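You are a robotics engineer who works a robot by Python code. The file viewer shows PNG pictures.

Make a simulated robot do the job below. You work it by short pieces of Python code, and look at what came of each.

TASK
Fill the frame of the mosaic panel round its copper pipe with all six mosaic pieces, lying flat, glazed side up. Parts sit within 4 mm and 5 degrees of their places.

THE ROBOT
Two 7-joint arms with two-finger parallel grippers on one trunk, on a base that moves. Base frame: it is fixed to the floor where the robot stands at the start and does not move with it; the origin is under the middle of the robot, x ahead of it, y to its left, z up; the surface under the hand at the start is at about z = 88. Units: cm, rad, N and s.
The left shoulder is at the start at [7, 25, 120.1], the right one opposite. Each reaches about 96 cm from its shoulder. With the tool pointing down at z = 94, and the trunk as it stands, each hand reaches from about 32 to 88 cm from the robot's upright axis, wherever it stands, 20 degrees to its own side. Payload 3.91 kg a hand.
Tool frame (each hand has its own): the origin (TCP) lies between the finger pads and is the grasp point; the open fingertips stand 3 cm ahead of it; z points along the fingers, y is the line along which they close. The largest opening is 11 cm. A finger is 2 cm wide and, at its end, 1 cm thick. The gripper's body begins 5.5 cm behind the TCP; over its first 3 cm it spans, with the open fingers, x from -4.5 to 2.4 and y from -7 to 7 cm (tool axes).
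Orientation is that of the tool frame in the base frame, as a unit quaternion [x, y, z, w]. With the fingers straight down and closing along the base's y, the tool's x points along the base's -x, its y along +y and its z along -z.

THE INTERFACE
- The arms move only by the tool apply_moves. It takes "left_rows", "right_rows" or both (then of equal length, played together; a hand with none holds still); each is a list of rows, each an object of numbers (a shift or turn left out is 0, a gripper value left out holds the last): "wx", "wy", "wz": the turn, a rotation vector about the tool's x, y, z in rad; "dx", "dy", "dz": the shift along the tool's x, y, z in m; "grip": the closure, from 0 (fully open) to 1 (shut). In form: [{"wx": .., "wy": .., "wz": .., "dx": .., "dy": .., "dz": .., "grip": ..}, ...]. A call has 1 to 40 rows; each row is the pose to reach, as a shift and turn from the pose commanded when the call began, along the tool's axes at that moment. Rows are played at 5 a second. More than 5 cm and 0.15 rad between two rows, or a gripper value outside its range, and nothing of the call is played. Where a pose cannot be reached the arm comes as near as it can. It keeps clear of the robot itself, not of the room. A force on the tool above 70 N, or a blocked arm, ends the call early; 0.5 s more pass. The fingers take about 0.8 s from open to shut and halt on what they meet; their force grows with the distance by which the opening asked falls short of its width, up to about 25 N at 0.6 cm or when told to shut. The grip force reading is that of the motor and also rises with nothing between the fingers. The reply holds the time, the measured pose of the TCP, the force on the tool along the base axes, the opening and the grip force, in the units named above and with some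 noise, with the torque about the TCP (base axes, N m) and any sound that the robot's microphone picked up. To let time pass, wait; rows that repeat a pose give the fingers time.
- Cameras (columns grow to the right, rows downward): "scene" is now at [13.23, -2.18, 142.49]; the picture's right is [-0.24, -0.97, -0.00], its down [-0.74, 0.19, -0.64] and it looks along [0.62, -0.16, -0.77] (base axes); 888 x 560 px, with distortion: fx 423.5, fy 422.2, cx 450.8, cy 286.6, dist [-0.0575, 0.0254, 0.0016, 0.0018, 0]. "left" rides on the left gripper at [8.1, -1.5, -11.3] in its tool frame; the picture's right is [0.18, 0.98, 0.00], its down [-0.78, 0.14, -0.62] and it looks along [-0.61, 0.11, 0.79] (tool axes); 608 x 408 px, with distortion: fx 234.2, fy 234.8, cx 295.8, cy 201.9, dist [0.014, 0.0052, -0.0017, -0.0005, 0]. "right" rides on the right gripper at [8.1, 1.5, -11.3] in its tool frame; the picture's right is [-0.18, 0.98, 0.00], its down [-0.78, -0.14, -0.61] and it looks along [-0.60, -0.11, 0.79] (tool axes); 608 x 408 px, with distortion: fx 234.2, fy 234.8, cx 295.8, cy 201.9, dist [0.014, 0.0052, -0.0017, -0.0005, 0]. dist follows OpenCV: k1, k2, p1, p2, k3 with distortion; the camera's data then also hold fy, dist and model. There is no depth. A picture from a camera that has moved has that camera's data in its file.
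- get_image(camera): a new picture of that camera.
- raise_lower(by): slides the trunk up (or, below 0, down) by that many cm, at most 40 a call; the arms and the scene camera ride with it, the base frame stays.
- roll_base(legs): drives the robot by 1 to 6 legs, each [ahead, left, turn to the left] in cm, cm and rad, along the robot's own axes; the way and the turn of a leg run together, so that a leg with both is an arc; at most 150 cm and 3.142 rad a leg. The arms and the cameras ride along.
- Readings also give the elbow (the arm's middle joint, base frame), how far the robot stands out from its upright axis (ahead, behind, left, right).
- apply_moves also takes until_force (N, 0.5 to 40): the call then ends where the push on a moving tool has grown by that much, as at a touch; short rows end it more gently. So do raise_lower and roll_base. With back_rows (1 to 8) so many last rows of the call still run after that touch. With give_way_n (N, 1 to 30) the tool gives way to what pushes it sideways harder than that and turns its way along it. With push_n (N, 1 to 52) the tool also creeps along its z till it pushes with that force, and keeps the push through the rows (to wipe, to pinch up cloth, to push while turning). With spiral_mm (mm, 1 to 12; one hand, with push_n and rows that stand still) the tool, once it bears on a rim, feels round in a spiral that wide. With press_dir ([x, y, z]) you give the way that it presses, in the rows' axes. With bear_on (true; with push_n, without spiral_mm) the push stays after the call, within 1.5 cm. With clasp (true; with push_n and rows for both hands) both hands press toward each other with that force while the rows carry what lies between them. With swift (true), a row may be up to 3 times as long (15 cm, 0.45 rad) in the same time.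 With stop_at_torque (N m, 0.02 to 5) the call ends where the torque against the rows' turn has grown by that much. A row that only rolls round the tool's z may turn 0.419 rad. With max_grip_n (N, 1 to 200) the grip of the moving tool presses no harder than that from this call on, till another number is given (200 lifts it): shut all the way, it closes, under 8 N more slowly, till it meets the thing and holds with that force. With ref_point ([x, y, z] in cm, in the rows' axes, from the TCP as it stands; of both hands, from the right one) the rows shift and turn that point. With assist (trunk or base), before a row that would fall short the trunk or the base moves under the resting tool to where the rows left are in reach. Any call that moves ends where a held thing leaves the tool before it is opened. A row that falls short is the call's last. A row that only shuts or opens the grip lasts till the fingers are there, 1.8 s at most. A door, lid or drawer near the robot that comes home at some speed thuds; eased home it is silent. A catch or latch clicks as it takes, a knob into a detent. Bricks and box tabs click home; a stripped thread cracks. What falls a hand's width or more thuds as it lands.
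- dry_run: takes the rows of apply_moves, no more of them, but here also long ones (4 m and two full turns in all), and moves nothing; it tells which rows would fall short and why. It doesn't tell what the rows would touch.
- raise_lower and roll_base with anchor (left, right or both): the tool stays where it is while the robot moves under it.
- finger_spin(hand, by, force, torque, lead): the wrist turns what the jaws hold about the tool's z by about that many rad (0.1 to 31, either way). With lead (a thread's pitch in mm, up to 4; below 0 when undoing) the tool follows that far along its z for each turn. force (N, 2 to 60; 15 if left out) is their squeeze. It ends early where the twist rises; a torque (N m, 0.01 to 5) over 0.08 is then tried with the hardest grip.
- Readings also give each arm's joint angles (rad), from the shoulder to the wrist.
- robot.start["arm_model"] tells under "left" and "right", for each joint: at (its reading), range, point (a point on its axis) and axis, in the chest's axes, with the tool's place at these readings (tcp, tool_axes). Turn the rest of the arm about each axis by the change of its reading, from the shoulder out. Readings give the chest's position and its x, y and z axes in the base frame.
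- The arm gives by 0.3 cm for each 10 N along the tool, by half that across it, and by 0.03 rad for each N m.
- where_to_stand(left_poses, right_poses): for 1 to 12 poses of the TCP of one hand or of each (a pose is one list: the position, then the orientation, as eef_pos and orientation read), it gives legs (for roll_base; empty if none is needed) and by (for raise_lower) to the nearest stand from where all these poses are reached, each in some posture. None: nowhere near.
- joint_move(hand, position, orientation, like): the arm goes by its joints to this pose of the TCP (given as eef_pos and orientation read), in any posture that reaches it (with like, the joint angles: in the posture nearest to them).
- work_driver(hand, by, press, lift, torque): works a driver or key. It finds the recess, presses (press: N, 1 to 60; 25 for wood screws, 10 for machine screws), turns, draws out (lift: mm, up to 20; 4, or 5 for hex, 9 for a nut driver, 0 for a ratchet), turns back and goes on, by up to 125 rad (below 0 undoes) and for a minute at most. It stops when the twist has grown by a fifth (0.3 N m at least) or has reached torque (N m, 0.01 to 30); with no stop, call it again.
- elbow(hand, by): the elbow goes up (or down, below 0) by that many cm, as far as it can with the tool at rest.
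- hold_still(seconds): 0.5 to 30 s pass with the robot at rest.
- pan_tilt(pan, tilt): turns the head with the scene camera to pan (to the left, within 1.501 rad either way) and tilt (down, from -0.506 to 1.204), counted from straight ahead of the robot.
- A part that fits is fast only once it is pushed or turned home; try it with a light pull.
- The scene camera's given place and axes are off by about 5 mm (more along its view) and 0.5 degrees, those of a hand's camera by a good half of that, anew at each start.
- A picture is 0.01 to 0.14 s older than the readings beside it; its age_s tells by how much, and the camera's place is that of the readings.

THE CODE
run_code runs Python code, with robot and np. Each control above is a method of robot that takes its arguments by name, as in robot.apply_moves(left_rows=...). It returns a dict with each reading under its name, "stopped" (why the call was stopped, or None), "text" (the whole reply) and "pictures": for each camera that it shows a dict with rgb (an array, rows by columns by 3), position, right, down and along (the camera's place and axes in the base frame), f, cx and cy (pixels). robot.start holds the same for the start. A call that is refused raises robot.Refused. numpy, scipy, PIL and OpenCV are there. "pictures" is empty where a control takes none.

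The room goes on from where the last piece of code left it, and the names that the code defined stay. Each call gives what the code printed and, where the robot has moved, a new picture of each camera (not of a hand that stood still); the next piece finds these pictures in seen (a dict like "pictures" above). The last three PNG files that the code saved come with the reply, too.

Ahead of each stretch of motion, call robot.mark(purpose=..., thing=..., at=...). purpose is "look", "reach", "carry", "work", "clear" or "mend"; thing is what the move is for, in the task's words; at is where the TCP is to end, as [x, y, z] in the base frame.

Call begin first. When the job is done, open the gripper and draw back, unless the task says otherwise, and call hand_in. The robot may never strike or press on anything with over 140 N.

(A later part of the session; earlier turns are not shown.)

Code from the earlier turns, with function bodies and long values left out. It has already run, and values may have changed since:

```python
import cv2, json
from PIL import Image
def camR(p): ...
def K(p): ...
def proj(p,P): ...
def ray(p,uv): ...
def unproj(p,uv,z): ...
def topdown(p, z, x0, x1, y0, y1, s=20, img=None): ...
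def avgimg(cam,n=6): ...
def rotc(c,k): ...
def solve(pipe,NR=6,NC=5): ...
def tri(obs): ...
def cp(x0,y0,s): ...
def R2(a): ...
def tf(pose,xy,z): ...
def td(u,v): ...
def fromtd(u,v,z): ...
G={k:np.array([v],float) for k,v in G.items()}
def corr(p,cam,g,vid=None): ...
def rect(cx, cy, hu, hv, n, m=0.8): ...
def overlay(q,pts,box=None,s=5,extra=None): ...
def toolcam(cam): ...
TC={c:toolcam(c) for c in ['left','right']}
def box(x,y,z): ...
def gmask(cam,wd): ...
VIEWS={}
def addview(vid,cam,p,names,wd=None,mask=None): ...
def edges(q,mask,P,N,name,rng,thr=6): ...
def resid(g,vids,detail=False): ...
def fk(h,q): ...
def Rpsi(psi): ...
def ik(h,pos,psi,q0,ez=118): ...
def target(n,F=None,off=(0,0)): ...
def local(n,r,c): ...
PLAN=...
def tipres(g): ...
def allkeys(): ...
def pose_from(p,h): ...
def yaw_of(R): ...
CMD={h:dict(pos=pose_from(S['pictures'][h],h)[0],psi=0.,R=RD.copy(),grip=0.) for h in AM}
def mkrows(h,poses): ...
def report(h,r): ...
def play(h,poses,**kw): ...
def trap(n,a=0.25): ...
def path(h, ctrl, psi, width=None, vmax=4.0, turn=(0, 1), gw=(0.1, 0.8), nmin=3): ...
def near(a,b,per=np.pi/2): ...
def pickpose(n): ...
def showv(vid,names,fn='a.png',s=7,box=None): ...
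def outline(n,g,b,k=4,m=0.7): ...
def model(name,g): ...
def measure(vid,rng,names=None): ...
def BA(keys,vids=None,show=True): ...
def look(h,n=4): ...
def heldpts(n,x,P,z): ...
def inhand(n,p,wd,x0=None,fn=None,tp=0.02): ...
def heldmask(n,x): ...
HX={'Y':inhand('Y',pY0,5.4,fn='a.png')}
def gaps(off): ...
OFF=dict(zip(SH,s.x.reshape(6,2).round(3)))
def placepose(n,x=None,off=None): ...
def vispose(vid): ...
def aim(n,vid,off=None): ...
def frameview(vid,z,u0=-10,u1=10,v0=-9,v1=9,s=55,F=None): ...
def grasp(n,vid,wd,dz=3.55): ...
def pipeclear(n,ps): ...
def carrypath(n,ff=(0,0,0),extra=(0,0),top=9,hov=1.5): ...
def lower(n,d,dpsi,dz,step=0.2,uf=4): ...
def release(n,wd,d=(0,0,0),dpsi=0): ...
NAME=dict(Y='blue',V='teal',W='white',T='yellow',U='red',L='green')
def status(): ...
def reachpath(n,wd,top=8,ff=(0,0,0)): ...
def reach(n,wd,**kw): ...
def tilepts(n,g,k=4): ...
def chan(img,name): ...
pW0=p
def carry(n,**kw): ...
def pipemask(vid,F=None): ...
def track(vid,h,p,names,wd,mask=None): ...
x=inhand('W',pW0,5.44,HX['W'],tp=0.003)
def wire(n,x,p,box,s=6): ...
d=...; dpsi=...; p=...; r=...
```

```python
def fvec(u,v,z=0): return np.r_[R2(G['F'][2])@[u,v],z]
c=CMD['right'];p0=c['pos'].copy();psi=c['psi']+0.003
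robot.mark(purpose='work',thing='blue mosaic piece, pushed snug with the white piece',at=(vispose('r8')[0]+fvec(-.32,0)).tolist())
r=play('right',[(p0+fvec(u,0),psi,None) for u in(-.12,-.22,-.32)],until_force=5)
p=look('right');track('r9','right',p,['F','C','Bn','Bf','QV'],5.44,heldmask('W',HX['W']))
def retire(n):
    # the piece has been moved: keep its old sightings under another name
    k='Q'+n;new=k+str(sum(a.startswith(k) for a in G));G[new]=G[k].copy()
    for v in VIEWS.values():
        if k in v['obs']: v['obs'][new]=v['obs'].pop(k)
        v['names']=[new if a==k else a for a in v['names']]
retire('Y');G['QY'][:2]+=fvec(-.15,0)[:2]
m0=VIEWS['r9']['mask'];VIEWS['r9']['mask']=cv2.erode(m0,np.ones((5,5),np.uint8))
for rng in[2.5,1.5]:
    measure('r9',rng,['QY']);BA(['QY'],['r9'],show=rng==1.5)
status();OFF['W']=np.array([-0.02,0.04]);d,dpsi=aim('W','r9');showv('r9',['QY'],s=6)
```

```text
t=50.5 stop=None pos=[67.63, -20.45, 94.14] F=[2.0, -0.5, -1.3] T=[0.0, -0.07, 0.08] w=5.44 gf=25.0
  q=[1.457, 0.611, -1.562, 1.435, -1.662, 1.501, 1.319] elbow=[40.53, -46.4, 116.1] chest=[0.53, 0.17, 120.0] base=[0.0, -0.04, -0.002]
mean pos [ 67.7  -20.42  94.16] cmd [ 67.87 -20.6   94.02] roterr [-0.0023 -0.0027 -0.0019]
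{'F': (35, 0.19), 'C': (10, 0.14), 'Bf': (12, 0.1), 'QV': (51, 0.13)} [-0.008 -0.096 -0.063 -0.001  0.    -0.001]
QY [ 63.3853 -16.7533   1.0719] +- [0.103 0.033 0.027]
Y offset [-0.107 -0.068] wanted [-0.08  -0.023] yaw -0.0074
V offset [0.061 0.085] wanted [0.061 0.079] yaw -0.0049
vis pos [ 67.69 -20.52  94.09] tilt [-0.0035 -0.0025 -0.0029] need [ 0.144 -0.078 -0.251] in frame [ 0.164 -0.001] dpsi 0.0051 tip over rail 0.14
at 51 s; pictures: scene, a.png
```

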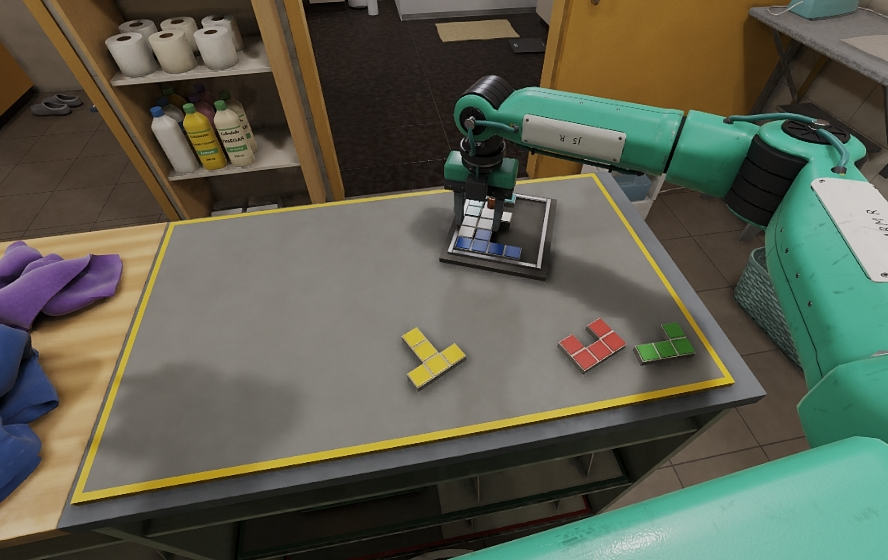

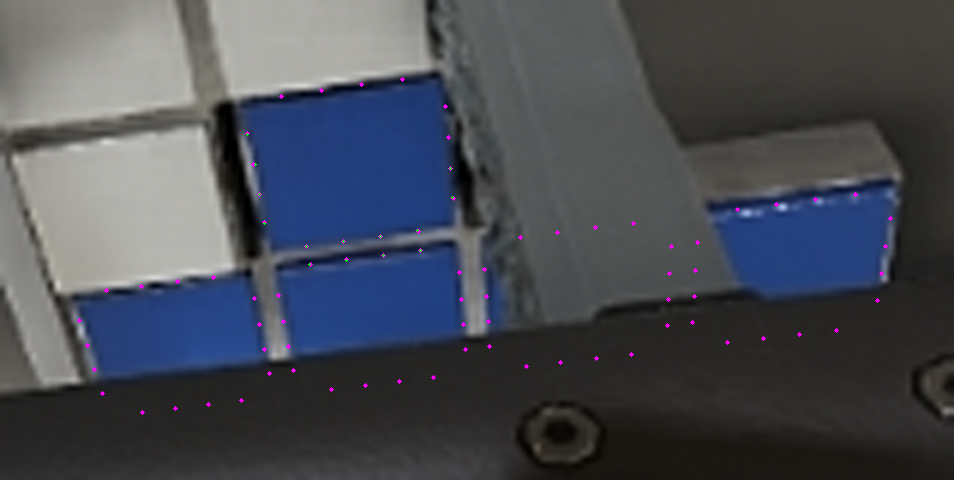

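```python
robot.mark(purpose='carry',thing='white mosaic piece',at=(vispose('r9')[0]+fvec(.16,0)).tolist())
r=release('W',6.4,fvec(0.24,0),0.002)
p=look('right');track('r10','right',p,['F','C','Bn','Bf','QV','QY'],6.4,heldmask('W',HX['W']))
x=HX['W'].copy();x[2]=G['zt'][0]+G['hb'][0]-vispose('r10')[0][2];HX['W']=x;d,dpsi=aim('W','r10')
Image.fromarray(wire('W',x,p,(200,60,440,250),5)).save('b.png')
G['QW']=target('W',off=OFF['W'])
r=reach('U',10.3,ff=(0.2,-0.1,-0.1))
p=look('right');track('r11','right',p,['PU','PL','PT','tape'],10.3)
ps_=avgimg('scene',5);addview('s2','scene',ps_,['F','C','tape','Bn','Bf','QY','QV','PT'])
for rng in [3,1.5]: measure('s2',rng);BA(['v_s2','QY'],['s2','r9','r10'],show=False)
BA(allkeys(),show=['zt','F','PU','cam_right','v_r11','QY']);status();showv('r11',['PU'],s=5)
```

```text
t=51.1 stop=None pos=[67.67, -20.35, 94.11] F=[-0.1, -0.3, -1.0] T=[0.02, 0.01, -0.01] w=5.44 gf=25.1
  q=[1.456, 0.607, -1.562, 1.428, -1.662, 1.501, 1.307] elbow=[40.93, -46.18, 116.19] chest=[0.47, 0.19, 120.0] base=[0.0, -0.04, -0.002]
t=51.7 stop=None pos=[67.68, -20.36, 94.13] F=[0.0, -0.2, 0.0] T=[-0.02, 0.02, 0.05] w=6.42 gf=0.1
  q=[1.454, 0.611, -1.56, 1.428, -1.658, 1.496, 1.304] elbow=[40.34, -46.28, 115.99] chest=[0.46, 0.19, 120.0] base=[0.0, -0.04, -0.002]
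mean pos [ 67.74 -20.39  94.13] cmd [ 68.08 -20.71  94.02] roterr [ 0.003  -0.0021  0.0044]
{'F': (37, 0.1), 'C': (10, 0.19), 'Bf': (13, 0.11), 'QV': (51, 0.18), 'QY': (8, 0.19)} [ 0.031 -0.121 -0.016 -0.    -0.     0.   ]
vis pos [ 67.77 -20.52  94.11] tilt [ 0.0025 -0.0024  0.0045] need [ 0.064 -0.103  0.   ] in frame [ 0.105 -0.06 ] dpsi -0.0044 tip over rail 0.16
12 every row is in reach [[68.1, -20.7, 95.0], [67.9, -20.8, 97.7], [65.8, -21.5, 100.5], [62.2, -22.6, 101.6], [58.6, -23.9, 102.0], [54.8, -25.1, 102.1], [51.1, -26.3, 102.0]]
t=54.7 stop=None pos=[38.68, -30.17, 96.45] F=[-0.5, -0.8, -0.3] T=[-0.03, -0.01, 0.03] w=10.32 gf=0.0
  q=[1.419, 1.269, -1.555, 2.386, -1.695, 1.517, 0.813] elbow=[20.58, -62.68, 117.66] chest=[0.38, 0.02, 119.78] base=[0.0, -0.04, -0.002]
mean pos [ 38.72 -30.14  96.48] cmd [ 39.05 -30.29  96.4 ] roterr [-0.0015  0.0034  0.0017]
{'PU': (80, 0.2), 'PL': (17, 0.2), 'tape': (33, 0.1)} [-0.03  -0.088 -0.061  0.     0.     0.001]
zt [89.1348] +- [0.099]
PU [ 40.6906 -26.6395   0.3048] +- [0.028 0.028 0.002]
F [ 67.0217 -24.9624  -0.4913] +- [0.02  0.019 0.001]
cam_right [ 0.1242 -0.1542 -0.3832 -0.0031 -0.0013 -0.0036] +- [0.018 0.06  0.08  0.001 0.001 0.001]
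QY [ 63.3478 -16.7368   1.0831] +- [0.033 0.023 0.006]
v_r11 [-0.0319 -0.0448 -0.0533  0.0002  0.0002  0.0006] +- [0.037 0.036 0.028 0.001 0.001 0.001]
Y offset [-0.101 -0.083] wanted [-0.08  -0.023] yaw 0.0037
V offset [0.059 0.087] wanted [0.061 0.079] yaw -0.0038
W offset [-0.005  0.014] wanted [-0.02  0.04] yaw -0.0001
at 55 s; pictures: scene, right, b.png, a.png
```

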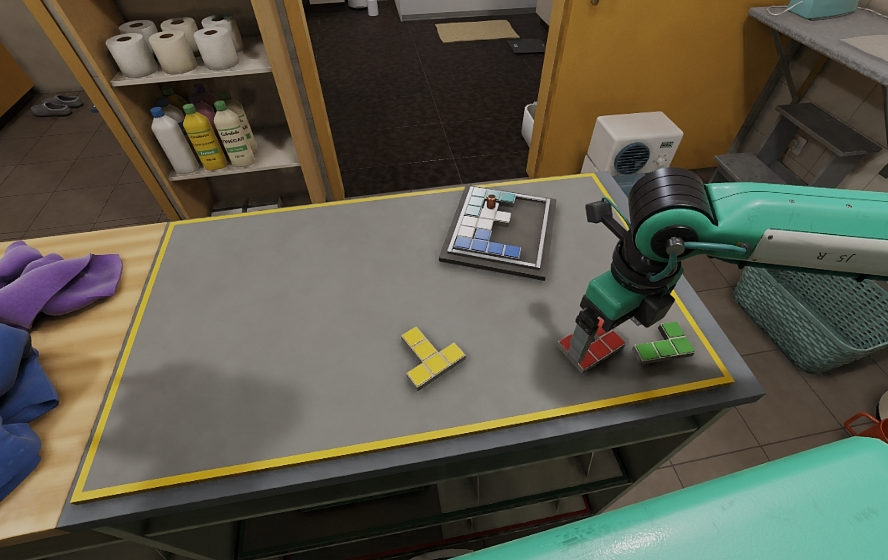

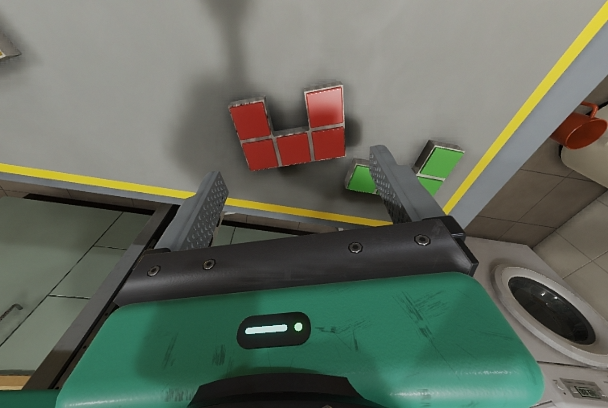

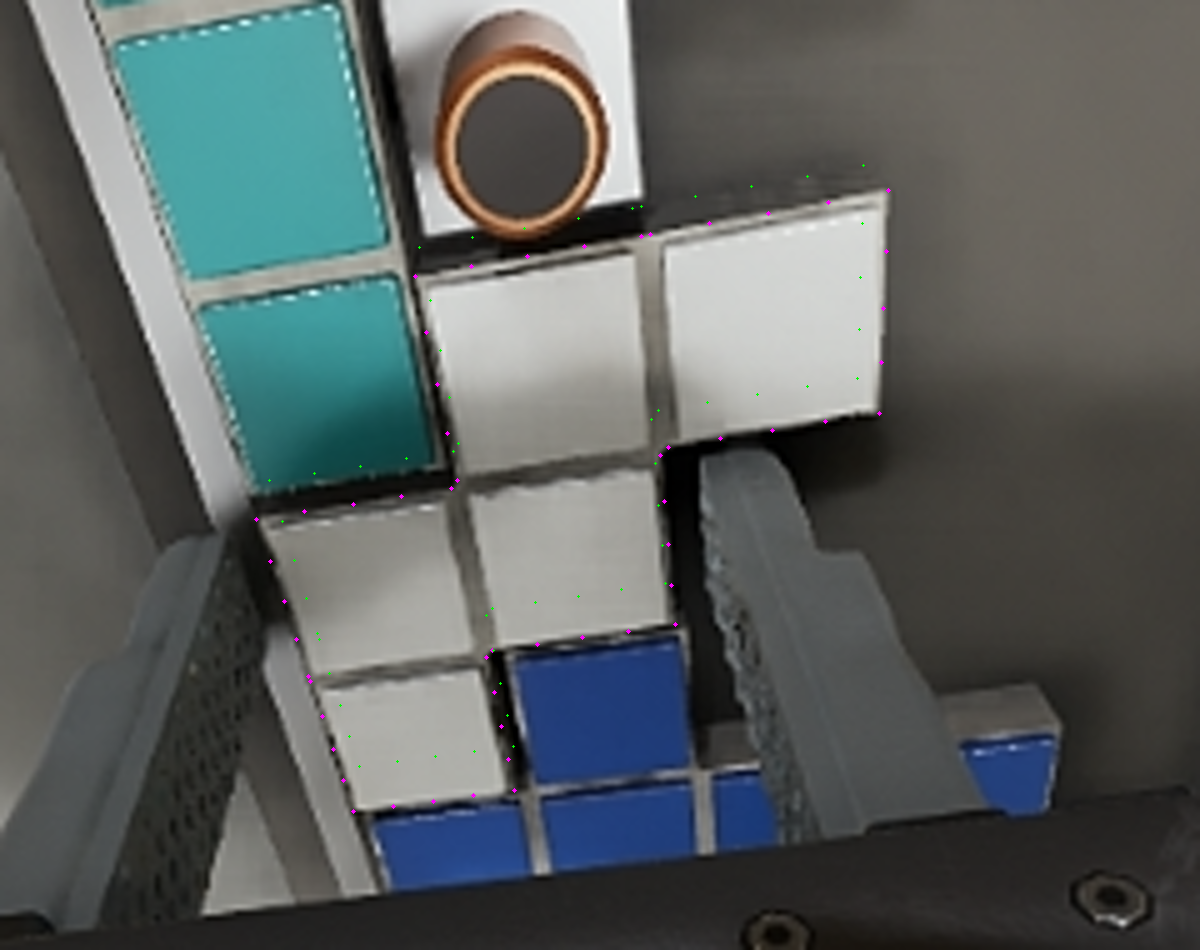

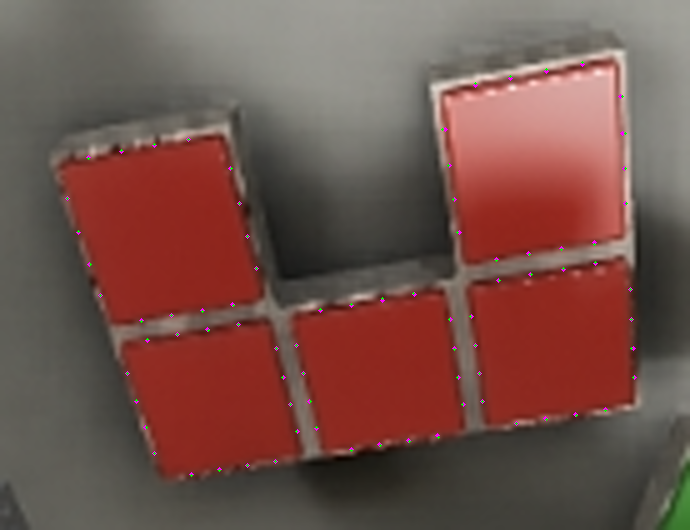

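```python
G['QW']=target('W',off=(-0.14,0.1))
r=grasp('U','r11',9.6,dz=3.5)
assert 8.0<r['right_gripper_width']<8.4
p=look('right');HX['U']=inhand('U',p,8.23,tp=0.005);pU0=p
OFF['U']=np.array([-0.14,-0.07])
r=carry('U',ff=(0.22,-0.1,-0.1),extra=(0,-0.08),top=8,hov=1.85)
p=look('right');HX['U']=inhand('U',p,8.23,HX['U'],fn='b.png',tp=0.005)
track('r12','right',p,['F','C','Bn','Bf','QV','QY'],8.23,heldmask('U',HX['U']))
for rng in[2,1.5]: measure('r12',rng,['QW']);BA(['QW'],['r12'],show=False)
BA(allkeys(),show=['zt','F','cam_right','v_r12']);status();HX['U']=inhand('U',p,8.23,HX['U'],tp=0.005);inhand('U',pU0,8.23,HX['U'],tp=0.005)
aim('U','r12');showv('r12',['F','C','QV','QY','QW'],s=4,box=(130,0,500,250))
```

```text
need [ 0.17  0.04 -3.8 ] -0.0025
t=56.2 stop=None pos=[38.88, -30.13, 92.78] F=[-0.8, -0.6, -0.1] T=[0.03, 0.02, -0.03] w=9.71 gf=0.1
  q=[1.367, 1.253, -1.627, 2.36, -1.792, 1.443, 0.817] elbow=[20.93, -62.43, 116.96] chest=[0.4, -0.0, 120.14] base=[0.0, -0.04, -0.002]
t=57.4 stop=None pos=[38.93, -30.18, 92.76] F=[0.7, 0.7, 1.3] T=[-0.01, 0.0, 0.0] w=8.24 gf=24.5
  q=[1.365, 1.253, -1.625, 2.36, -1.796, 1.442, 0.819] elbow=[20.93, -62.43, 116.96] chest=[0.4, 0.01, 120.15] base=[0.0, -0.04, -0.002]
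mean pos [ 38.97 -30.11  92.73] cmd [ 39.22 -30.25  92.6 ] roterr [-0.0005  0.0009  0.0018]
in hand U [ 0.0439  0.0212 -3.5792  0.0014 -0.0048  3.141 ] n 145 rms 0.2 +- [0.014 0.008 0.02  0.004 0.004 0.002]
14 every row is in reach [(10.82, 98.3), (7.53, 98.2), (4.38, 97.9), (1.72, 97.1), (0.64, 94.9), (0.6, 92.8), (0.6, 92.1)]
t=60.6 stop=None pos=[66.81, -27.93, 95.46] F=[0.5, 0.4, -1.0] T=[-0.02, -0.01, 0.03] w=8.24 gf=24.6
  q=[1.47, 0.756, -1.546, 1.478, -1.644, 1.52, -0.356] elbow=[37.44, -51.17, 116.62] chest=[0.41, 0.1, 119.94] base=[0.0, -0.04, -0.002]
mean pos [ 66.75 -27.91  95.62] cmd [ 66.96 -28.21  95.61] roterr [-0.0028  0.0027  0.0015]
in hand U [ 0.0432  0.0164 -3.5809  0.0002 -0.0083  3.1391] n 145 rms 0.23 +- [0.014 0.008 0.02  0.004 0.005 0.002]
{'F': (51, 0.11), 'C': (10, 0.15), 'Bf': (26, 0.09), 'QV': (55, 0.1), 'QY': (73, 0.2)} [-0.058 -0.098 -0.043 -0.001  0.001 -0.   ]
zt [89.1255] +- [0.099]
F [ 67.0293 -24.9547  -0.4911] +- [0.018 0.018 0.001]
cam_right [ 0.121  -0.1568 -0.3672 -0.0033 -0.0011 -0.0036] +- [0.017 0.06  0.079 0.001 0.001 0.001]
v_r12 [-0.0548 -0.0787 -0.0299 -0.0012  0.0001 -0.0006] +- [0.028 0.028 0.021 0.001 0.001 0.001]
Y offset [-0.123 -0.077] wanted [-0.08  -0.023] yaw 0.0
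V offset [0.057 0.089] wanted [0.061 0.079] yaw -0.0036
W offset [-0.169  0.095] wanted [-0.02  0.04] yaw 0.005
in hand U [ 0.0516  0.0145 -3.5944  0.0003 -0.0081  3.1392] n 145 rms 0.22 +- [0.014 0.008 0.02  0.004 0.005 0.002]
in hand U [ 0.0525  0.0192 -3.5916  0.0014 -0.0049  3.1412] n 145 rms 0.2 +- [0.014 0.008 0.02  0.004 0.004 0.002]
vis pos [ 66.69 -28.    95.6 ] tilt [-0.004   0.0029  0.0009] need [ 0.124 -0.018 -1.737] in frame [0.117 0.042] dpsi 0.0011 tip over rail 1.66
at 61 s; pictures: scene, right, b.png, a.png
```

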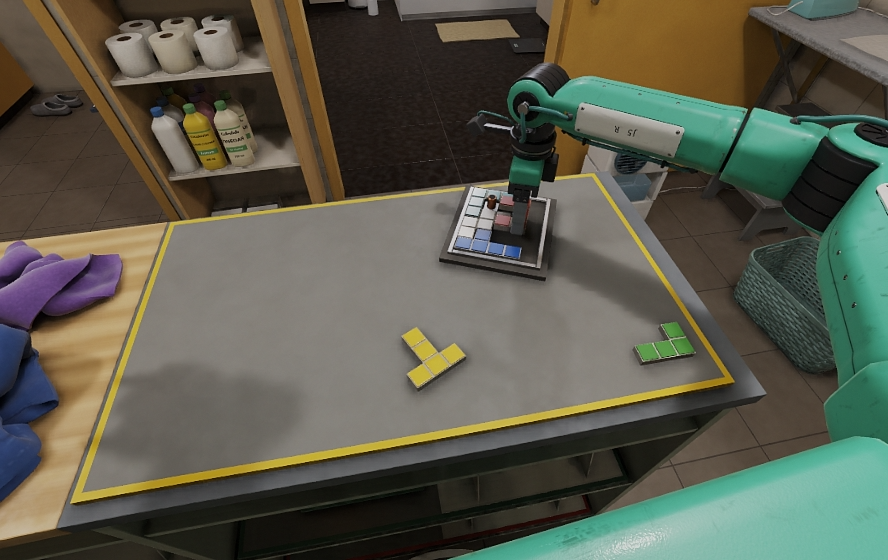

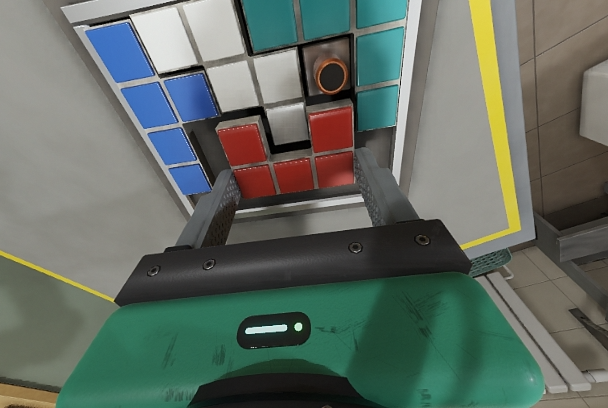

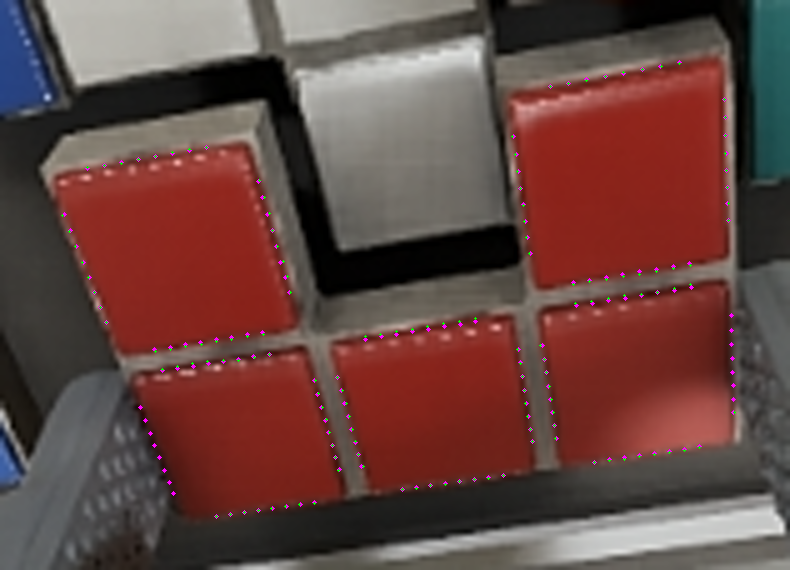

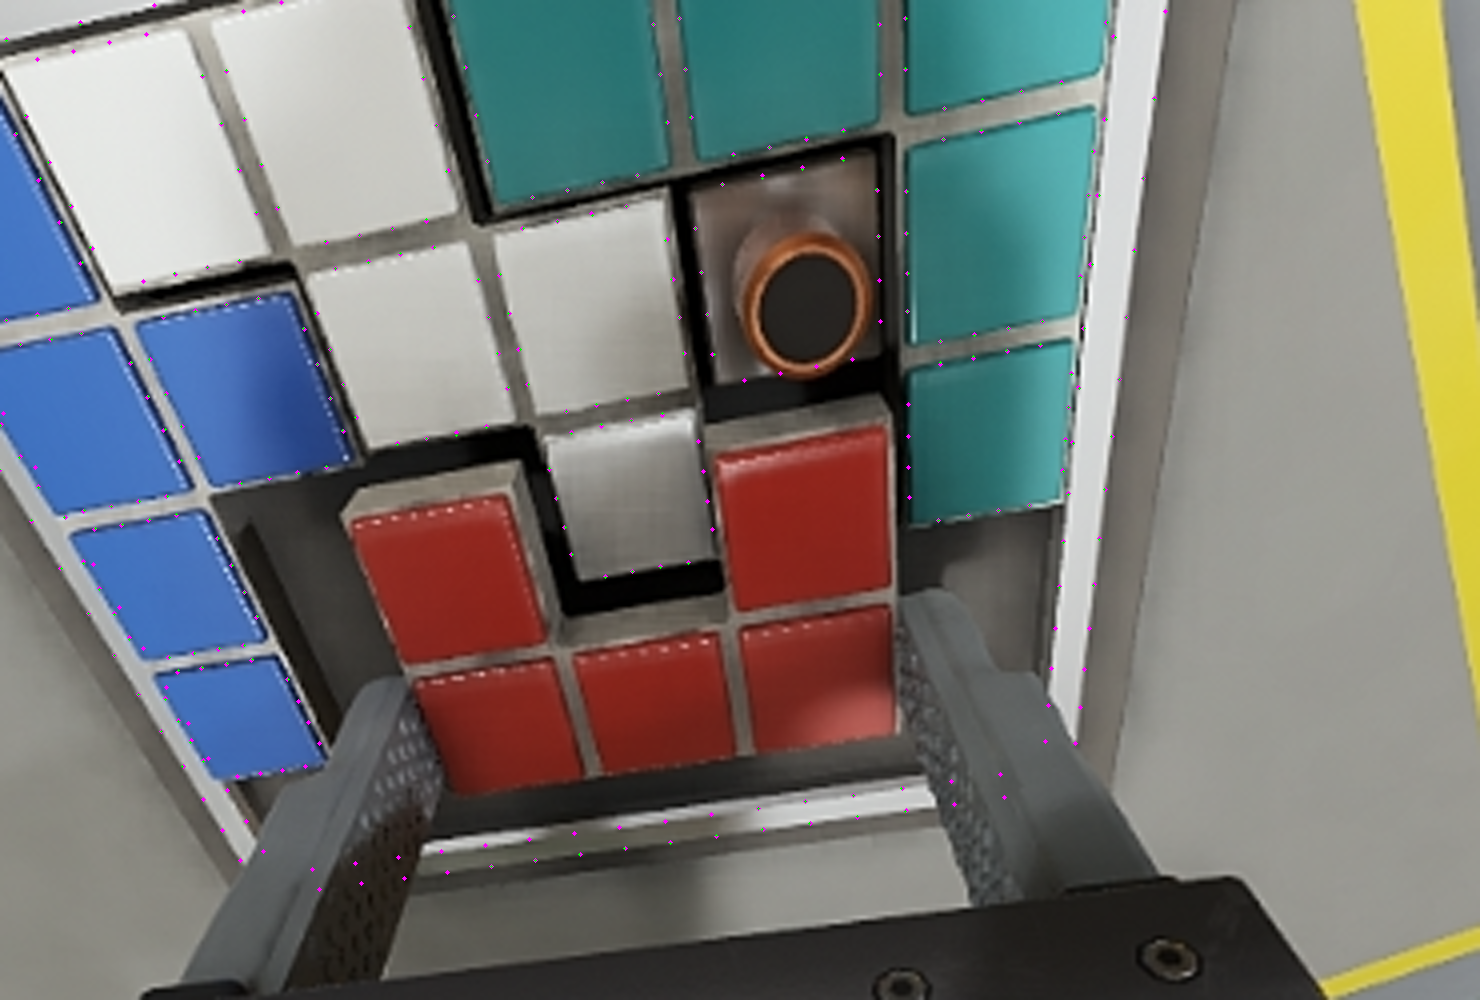

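```python
OFF['U']=np.array([-0.15,-0.04]);d,dpsi=aim('U','r12')
r=lower('U',d,dpsi,-0.35)
NM=['F','C','Bn','Bf','QV','QY']
p=look('right');track('r13','right',p,NM,8.23,heldmask('U',HX['U']));d,dpsi=aim('U','r13')
if not r['stopped'] and abs((R2(-G['F'][2])@d[:2])[0])<0.065 and np.linalg.norm(d[:2])<0.12 and abs(dpsi)<0.012:
    c=CMD['right'];p0=c['pos']+np.r_[d[:2]*0.7,0];psi=c['psi']+dpsi*0.5
    zs=np.linspace(0,d[2]+0.06,10)[1:]
    r=play('right',[(p0+[0,0,z]+fvec(.17,.07)*np.clip((-z-0.65)/0.5,0,1),psi,None) for z in zs],until_force=4)
    p=look('right');HX['U']=inhand('U',p,8.23,HX['U'],tp=0.005);track('r14','right',p,NM,8.23,heldmask('U',HX['U']))
    OFF['U']=np.array([0.02,0.03]);d,dpsi=aim('U','r14')
Image.fromarray(wire('U',HX['U'],p,(170,20,440,250),5)).save('a.png')
```

```text
vis pos [ 66.69 -28.    95.6 ] tilt [-0.004   0.0029  0.0009] need [ 0.129  0.013 -1.737] in frame [0.107 0.072] dpsi 0.0011 tip over rail 1.66
t=61.3 stop=None pos=[66.91, -27.99, 95.27] F=[-0.2, 0.3, -0.2] T=[-0.01, 0.03, 0.03] w=8.24 gf=25.3
  q=[1.466, 0.752, -1.546, 1.471, -1.646, 1.517, -0.361] elbow=[37.4, -50.9, 116.77] chest=[0.41, 0.09, 119.94] base=[0.0, -0.04, -0.002]
mean pos [ 66.91 -28.06  95.29] cmd [ 67.09 -28.2   95.26] roterr [-0.0024  0.0021  0.0006]
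{'F': (52, 0.1), 'C': (10, 0.35), 'Bf': (26, 0.1), 'QV': (55, 0.1), 'QY': (73, 0.2)} [-0.047  0.071  0.058 -0.001  0.001 -0.001]
vis pos [ 66.85 -27.99  95.35] tilt [-0.003   0.0028 -0.0007] need [-0.032  0.005 -1.488] in frame [-0.03  -0.011] dpsi 0.0016 tip over rail 1.41
t=63.5 stop=None pos=[67.01, -28.03, 93.97] F=[-0.5, 0.1, 1.0] T=[-0.01, -0.05, 0.01] w=8.24 gf=24.9
  q=[1.445, 0.747, -1.553, 1.459, -1.658, 1.494, -0.367] elbow=[37.4, -50.54, 115.97] chest=[0.39, 0.1, 119.94] base=[0.0, -0.04, -0.002]
mean pos [ 66.99 -27.99  93.97] cmd [ 67.25 -28.21  93.83] roterr [-0.004   0.0022 -0.0006]
in hand U [ 0.0665  0.0109 -3.6203 -0.0001 -0.0003  3.1391] n 145 rms 0.24 +- [0.013 0.008 0.02  0.004 0.003 0.002]
{'F': (40, 0.1), 'C': (9, 0.71), 'Bf': (17, 0.1), 'QV': (51, 0.1), 'QY': (72, 0.3)} [ 0.033 -0.004 -0.049  0.    -0.001 -0.001]
vis pos [ 67.02 -27.99  93.91] tilt [-0.0039  0.0015 -0.0014] need [-0.018 -0.002 -0.024] in frame [-0.016 -0.01 ] dpsi 0.0016 tip over rail -0.03
at 64 s; pictures: scene, right, a.png
```

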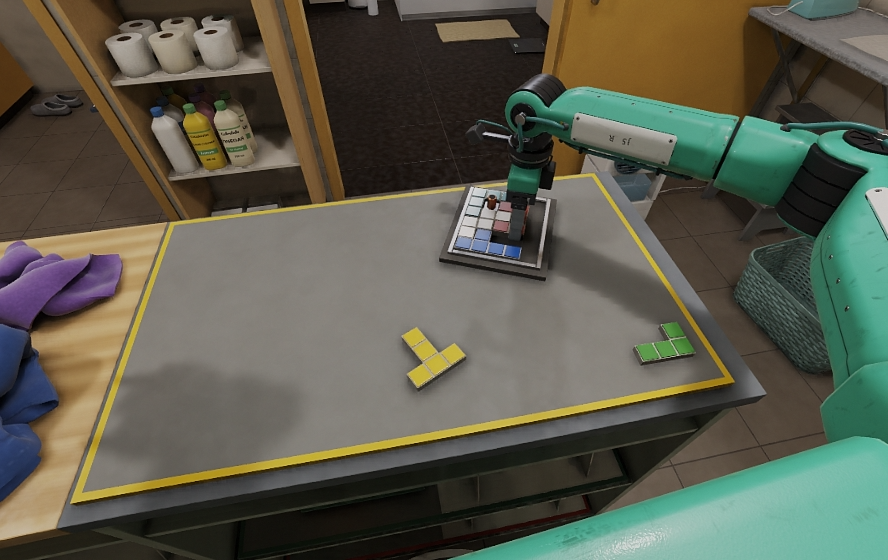

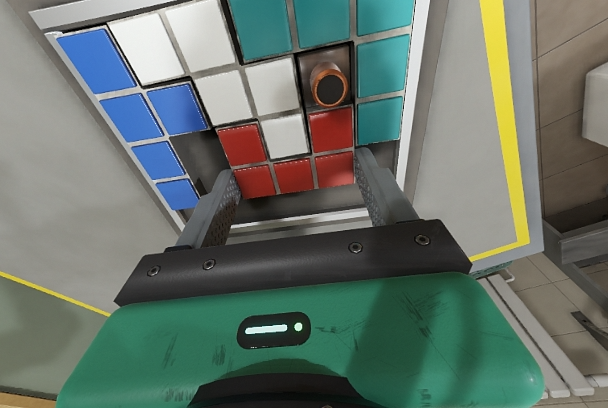

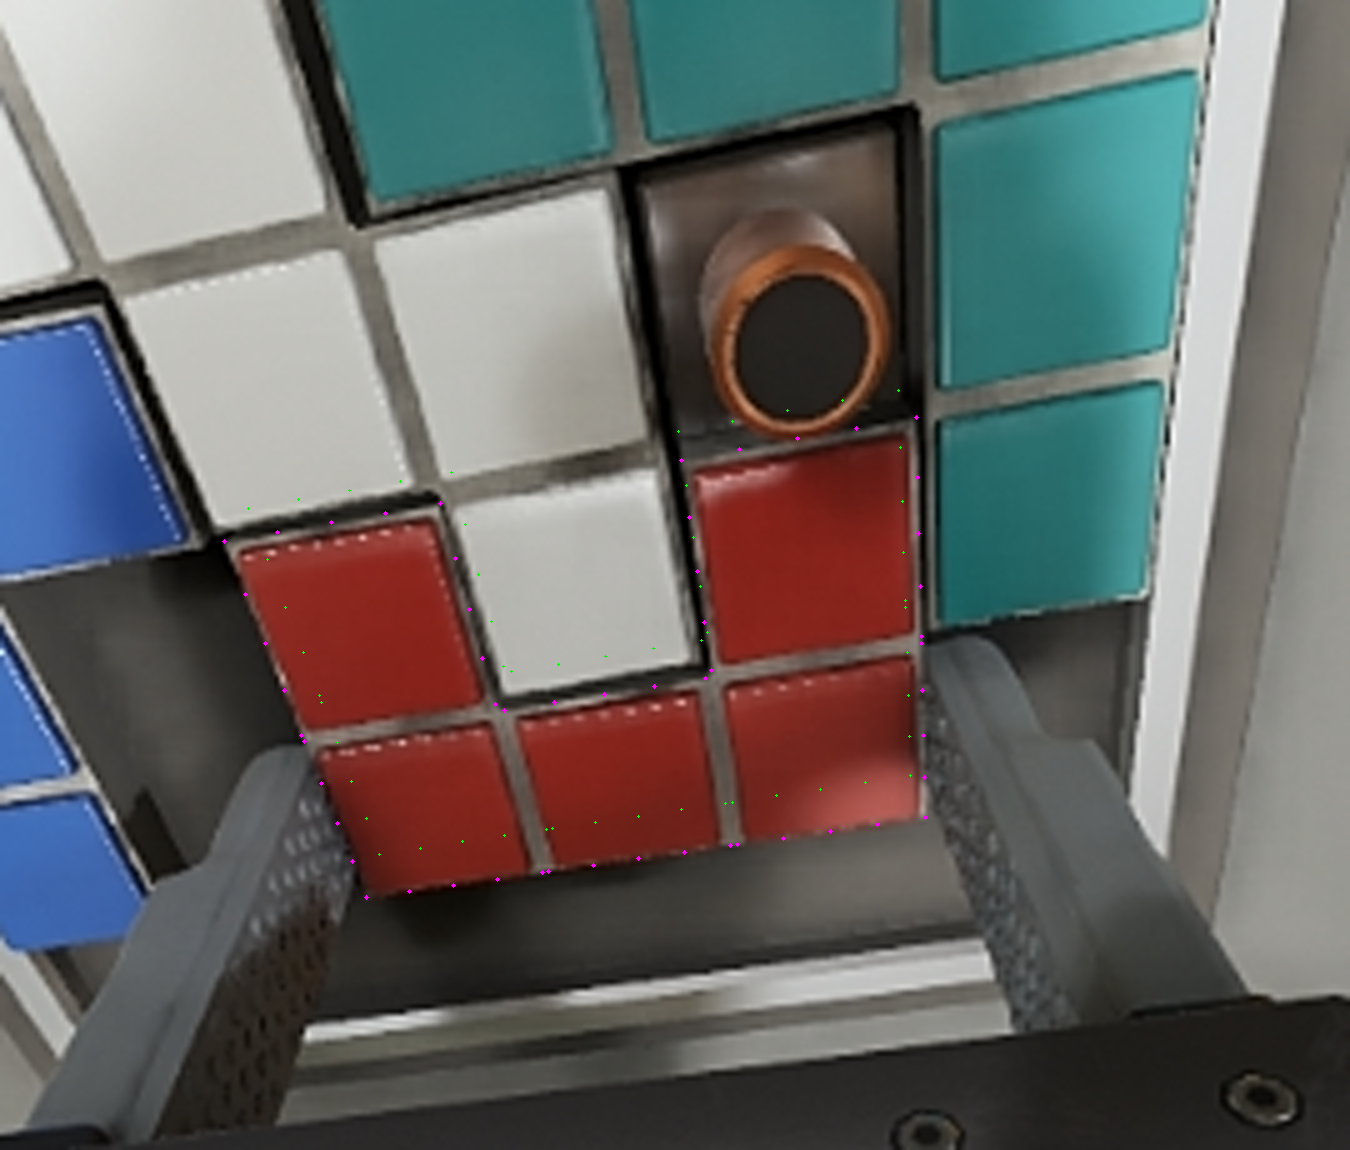

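```python
r=release('U',9.1)
p=look('right');retire('W');G['QU']=target('U',off=OFF['U'])
track('r15','right',p,['F','Bn','Bf','QV','QY'],9.6)
for rng in[2,1.5]: measure('r15',rng,['QW','QU']);BA(['QW','QU'],['r15'],show=False)
status()
r=reach('T',10.3,ff=(0.3,-0.15,-0.1))
p=look('right');track('r16','right',p,['PT','tape'],10.3)
BA(['PT','v_r16'],show=2);showv('r16',['PT'],s=5)
```

```text
t=64.1 stop=None pos=[67.01, -28.01, 93.92] F=[-0.4, 0.2, -0.4] T=[0.0, 0.02, 0.01] w=9.14 gf=0.1
  q=[1.442, 0.75, -1.55, 1.459, -1.655, 1.491, -0.368] elbow=[37.4, -50.88, 115.99] chest=[0.4, 0.08, 119.94] base=[0.0, -0.04, -0.002]
mean pos [ 67.01 -28.08  93.89] cmd [ 67.25 -28.21  93.83] roterr [ 0.003   0.0032 -0.0003]
{'F': (38, 0.1), 'Bf': (17, 0.01), 'QV': (55, 0.1), 'QY': (70, 0.3)} [-0.008  0.027 -0.081 -0.    -0.001 -0.002]
Y offset [-0.123 -0.077] wanted [-0.08  -0.023] yaw 0.0
V offset [0.057 0.089] wanted [0.061 0.079] yaw -0.0036
W offset [-0.09   0.088] wanted [-0.02  0.04] yaw 0.0195
U offset [0.037 0.037] wanted [0.02 0.03] yaw -0.001
12 every row is in reach [[67.3, -28.2, 94.9], [67.1, -28.1, 97.7], [65.2, -26.4, 100.5], [62.2, -23.9, 101.5], [59.1, -21.3, 101.9], [55.9, -18.6, 102.0], [52.8, -16.0, 101.9]]
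t=66.9 stop=None pos=[42.21, -7.19, 96.49] F=[-0.3, 0.3, 0.1] T=[0.01, -0.03, 0.0] w=10.28 gf=0.1
  q=[1.471, 0.552, -1.597, 2.178, -1.688, 1.557, 1.23] elbow=[41.95, -44.28, 116.39] chest=[0.38, 0.04, 119.96] base=[0.0, -0.04, -0.002]
mean pos [42.15 -7.13 96.53] cmd [42.55 -7.28 96.4 ] roterr [-0.0007  0.0004 -0.0031]
{'PT': (80, 0.11), 'tape': (18, 0.09)} [ 0.044  0.073  0.002 -0.001 -0.     0.001]
PT [46.3067 -2.3603  0.4015] +- [0.011 0.008 0.002]
v_r16 [ 0.0432  0.0704  0.0017 -0.0013  0.      0.0005] +- [0.024 0.02  0.03  0.001 0.001 0.001]
at 67 s; pictures: scene, right, a.png
```

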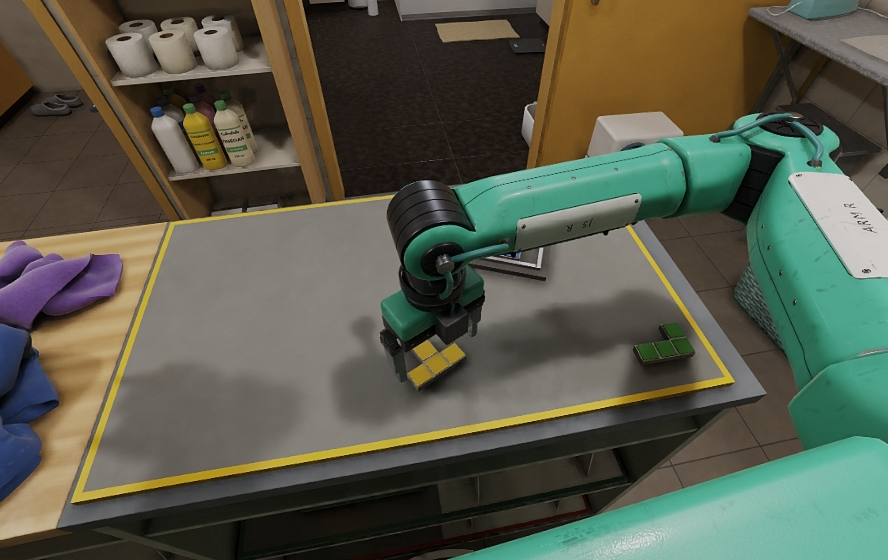

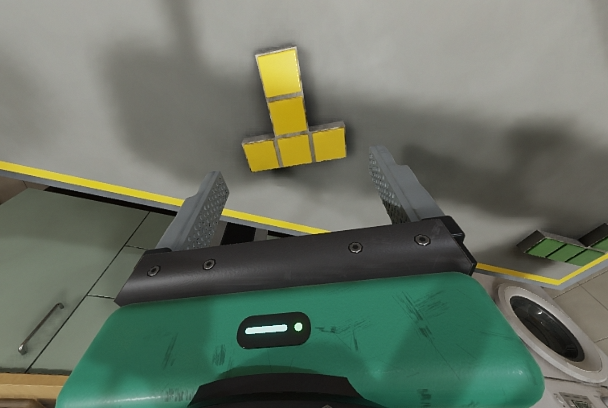

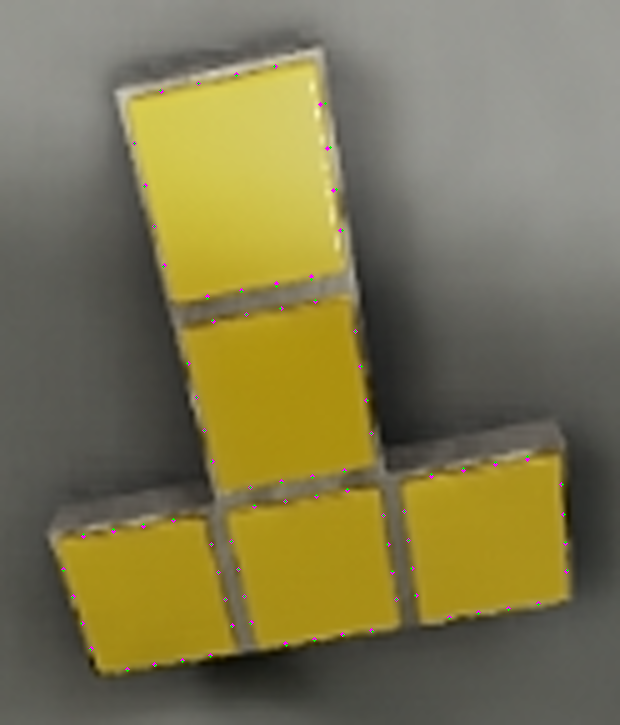

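```python
r=grasp('T','r16',9.6,dz=3.6)
assert 8.0<r['right_gripper_width']<8.4
p=look('right');HX['T']=inhand('T',p,8.23,tp=0.005);pT0=p
OFF['T']=np.array([-0.04,-0.115])
r=carry('T',ff=(0.28,-0.2,-0.05),extra=(0,0),top=6.5,hov=1.85)
p=look('right');HX['T']=inhand('T',p,8.23,HX['T'],fn='b.png',tp=0.008)
NM=['F','Bn','Bf','QV','QY','QU','QW']
track('r17','right',p,NM,8.23,heldmask('T',HX['T']))
BA(allkeys(),show=['zt','F','cam_right','v_r17']);status();HX['T']=inhand('T',p,8.23,HX['T'],tp=0.005);inhand('T',pT0,8.23,HX['T'],tp=0.005)
aim('T','r17');showv('r17',['F','QU','QY','QW'],s=4,box=(150,0,520,250))
```

```text
need [ 0.05 -0.05 -3.81] 0.0014
t=67.9 stop=None pos=[42.23, -7.17, 92.84] F=[-0.1, 0.4, 0.6] T=[0.02, -0.02, -0.02] w=9.76 gf=0.1
  q=[1.412, 0.55, -1.644, 2.157, -1.773, 1.518, 1.218] elbow=[41.74, -44.22, 114.09] chest=[0.37, 0.04, 119.96] base=[0.0, -0.04, -0.002]
t=69.0 stop=None pos=[42.28, -7.09, 92.64] F=[0.1, -0.1, -0.4] T=[-0.03, 0.0, -0.01] w=8.22 gf=25.2
  q=[1.41, 0.55, -1.644, 2.155, -1.772, 1.517, 1.21] elbow=[41.8, -44.12, 114.01] chest=[0.38, 0.05, 119.96] base=[0.0, -0.04, -0.002]
mean pos [42.26 -7.1  92.63] cmd [42.6  -7.32 92.59] roterr [-0.0011  0.0043  0.0043]
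in hand T [-0.0539  0.0125 -3.498  -0.0034  0.0008  3.1336] n 145 rms 0.28 +- [0.013 0.009 0.02  0.004 0.004 0.002]
13 every row is in reach [(16.11, 97.1), (13.3, 97.0), (10.75, 96.7), (8.66, 96.2), (6.72, 95.0), (6.25, 92.9), (6.25, 92.1)]
t=72.1 stop=None pos=[60.59, -28.06, 95.69] F=[0.3, -0.3, -2.2] T=[0.01, 0.0, 0.03] w=8.22 gf=25.0
  q=[1.473, 0.869, -1.567, 1.709, -1.642, 1.508, -0.244] elbow=[34.26, -54.45, 117.23] chest=[0.46, 0.02, 120.04] base=[0.0, -0.04, -0.002]
mean pos [ 60.57 -28.02  95.76] cmd [ 60.84 -28.24  95.57] roterr [-0.0015  0.0029 -0.0028]
in hand T [-0.0716  0.0165 -3.4857 -0.0016  0.0016  3.1344] n 144 rms 0.3 +- [0.016 0.01  0.022 0.005 0.005 0.002]
{'F': (43, 0.19), 'Bf': (19, 0.1), 'QV': (15, 0.12), 'QY': (45, 0.19), 'QU': (76, 0.3), 'QW': (30, 0.2)} [ 0.042  0.087 -0.084 -0.    -0.001  0.002]
zt [89.1369] +- [0.099]
F [ 67.0291 -24.9675  -0.4907] +- [0.016 0.016 0.001]
cam_right [ 0.1096 -0.1634 -0.3794 -0.0036 -0.0005 -0.0036] +- [0.015 0.06  0.078 0.001 0.001 0.001]
v_r17 [ 0.0497  0.0599 -0.0673  0.0001 -0.0007  0.0016] +- [0.026 0.025 0.019 0.001 0.001 0.001]
Y offset [-0.128 -0.078] wanted [-0.08  -0.023] yaw -0.0008
V offset [0.059 0.092] wanted [0.061 0.079] yaw -0.0032
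W offset [-0.08   0.089] wanted [-0.02  0.04] yaw 0.0207
U offset [0.043 0.035] wanted [0.02 0.03] yaw -0.0017
in hand T [-0.0778  0.0169 -3.4854 -0.0008  0.0006  3.135 ] n 144 rms 0.3 +- [0.013 0.009 0.021 0.004 0.004 0.002]
in hand T [-0.0602  0.0115 -3.5006 -0.0031  0.0001  3.1339] n 145 rms 0.27 +- [0.013 0.008 0.02  0.004 0.004 0.002]
vis pos [ 60.64 -27.97  95.69] tilt [-0.0013  0.0022 -0.0012] need [-0.087 -0.097 -1.918] in frame [-0.031 -0.127] dpsi 0.0002 tip over rail 1.72
at 72 s; pictures: scene, right, b.png, a.png
```

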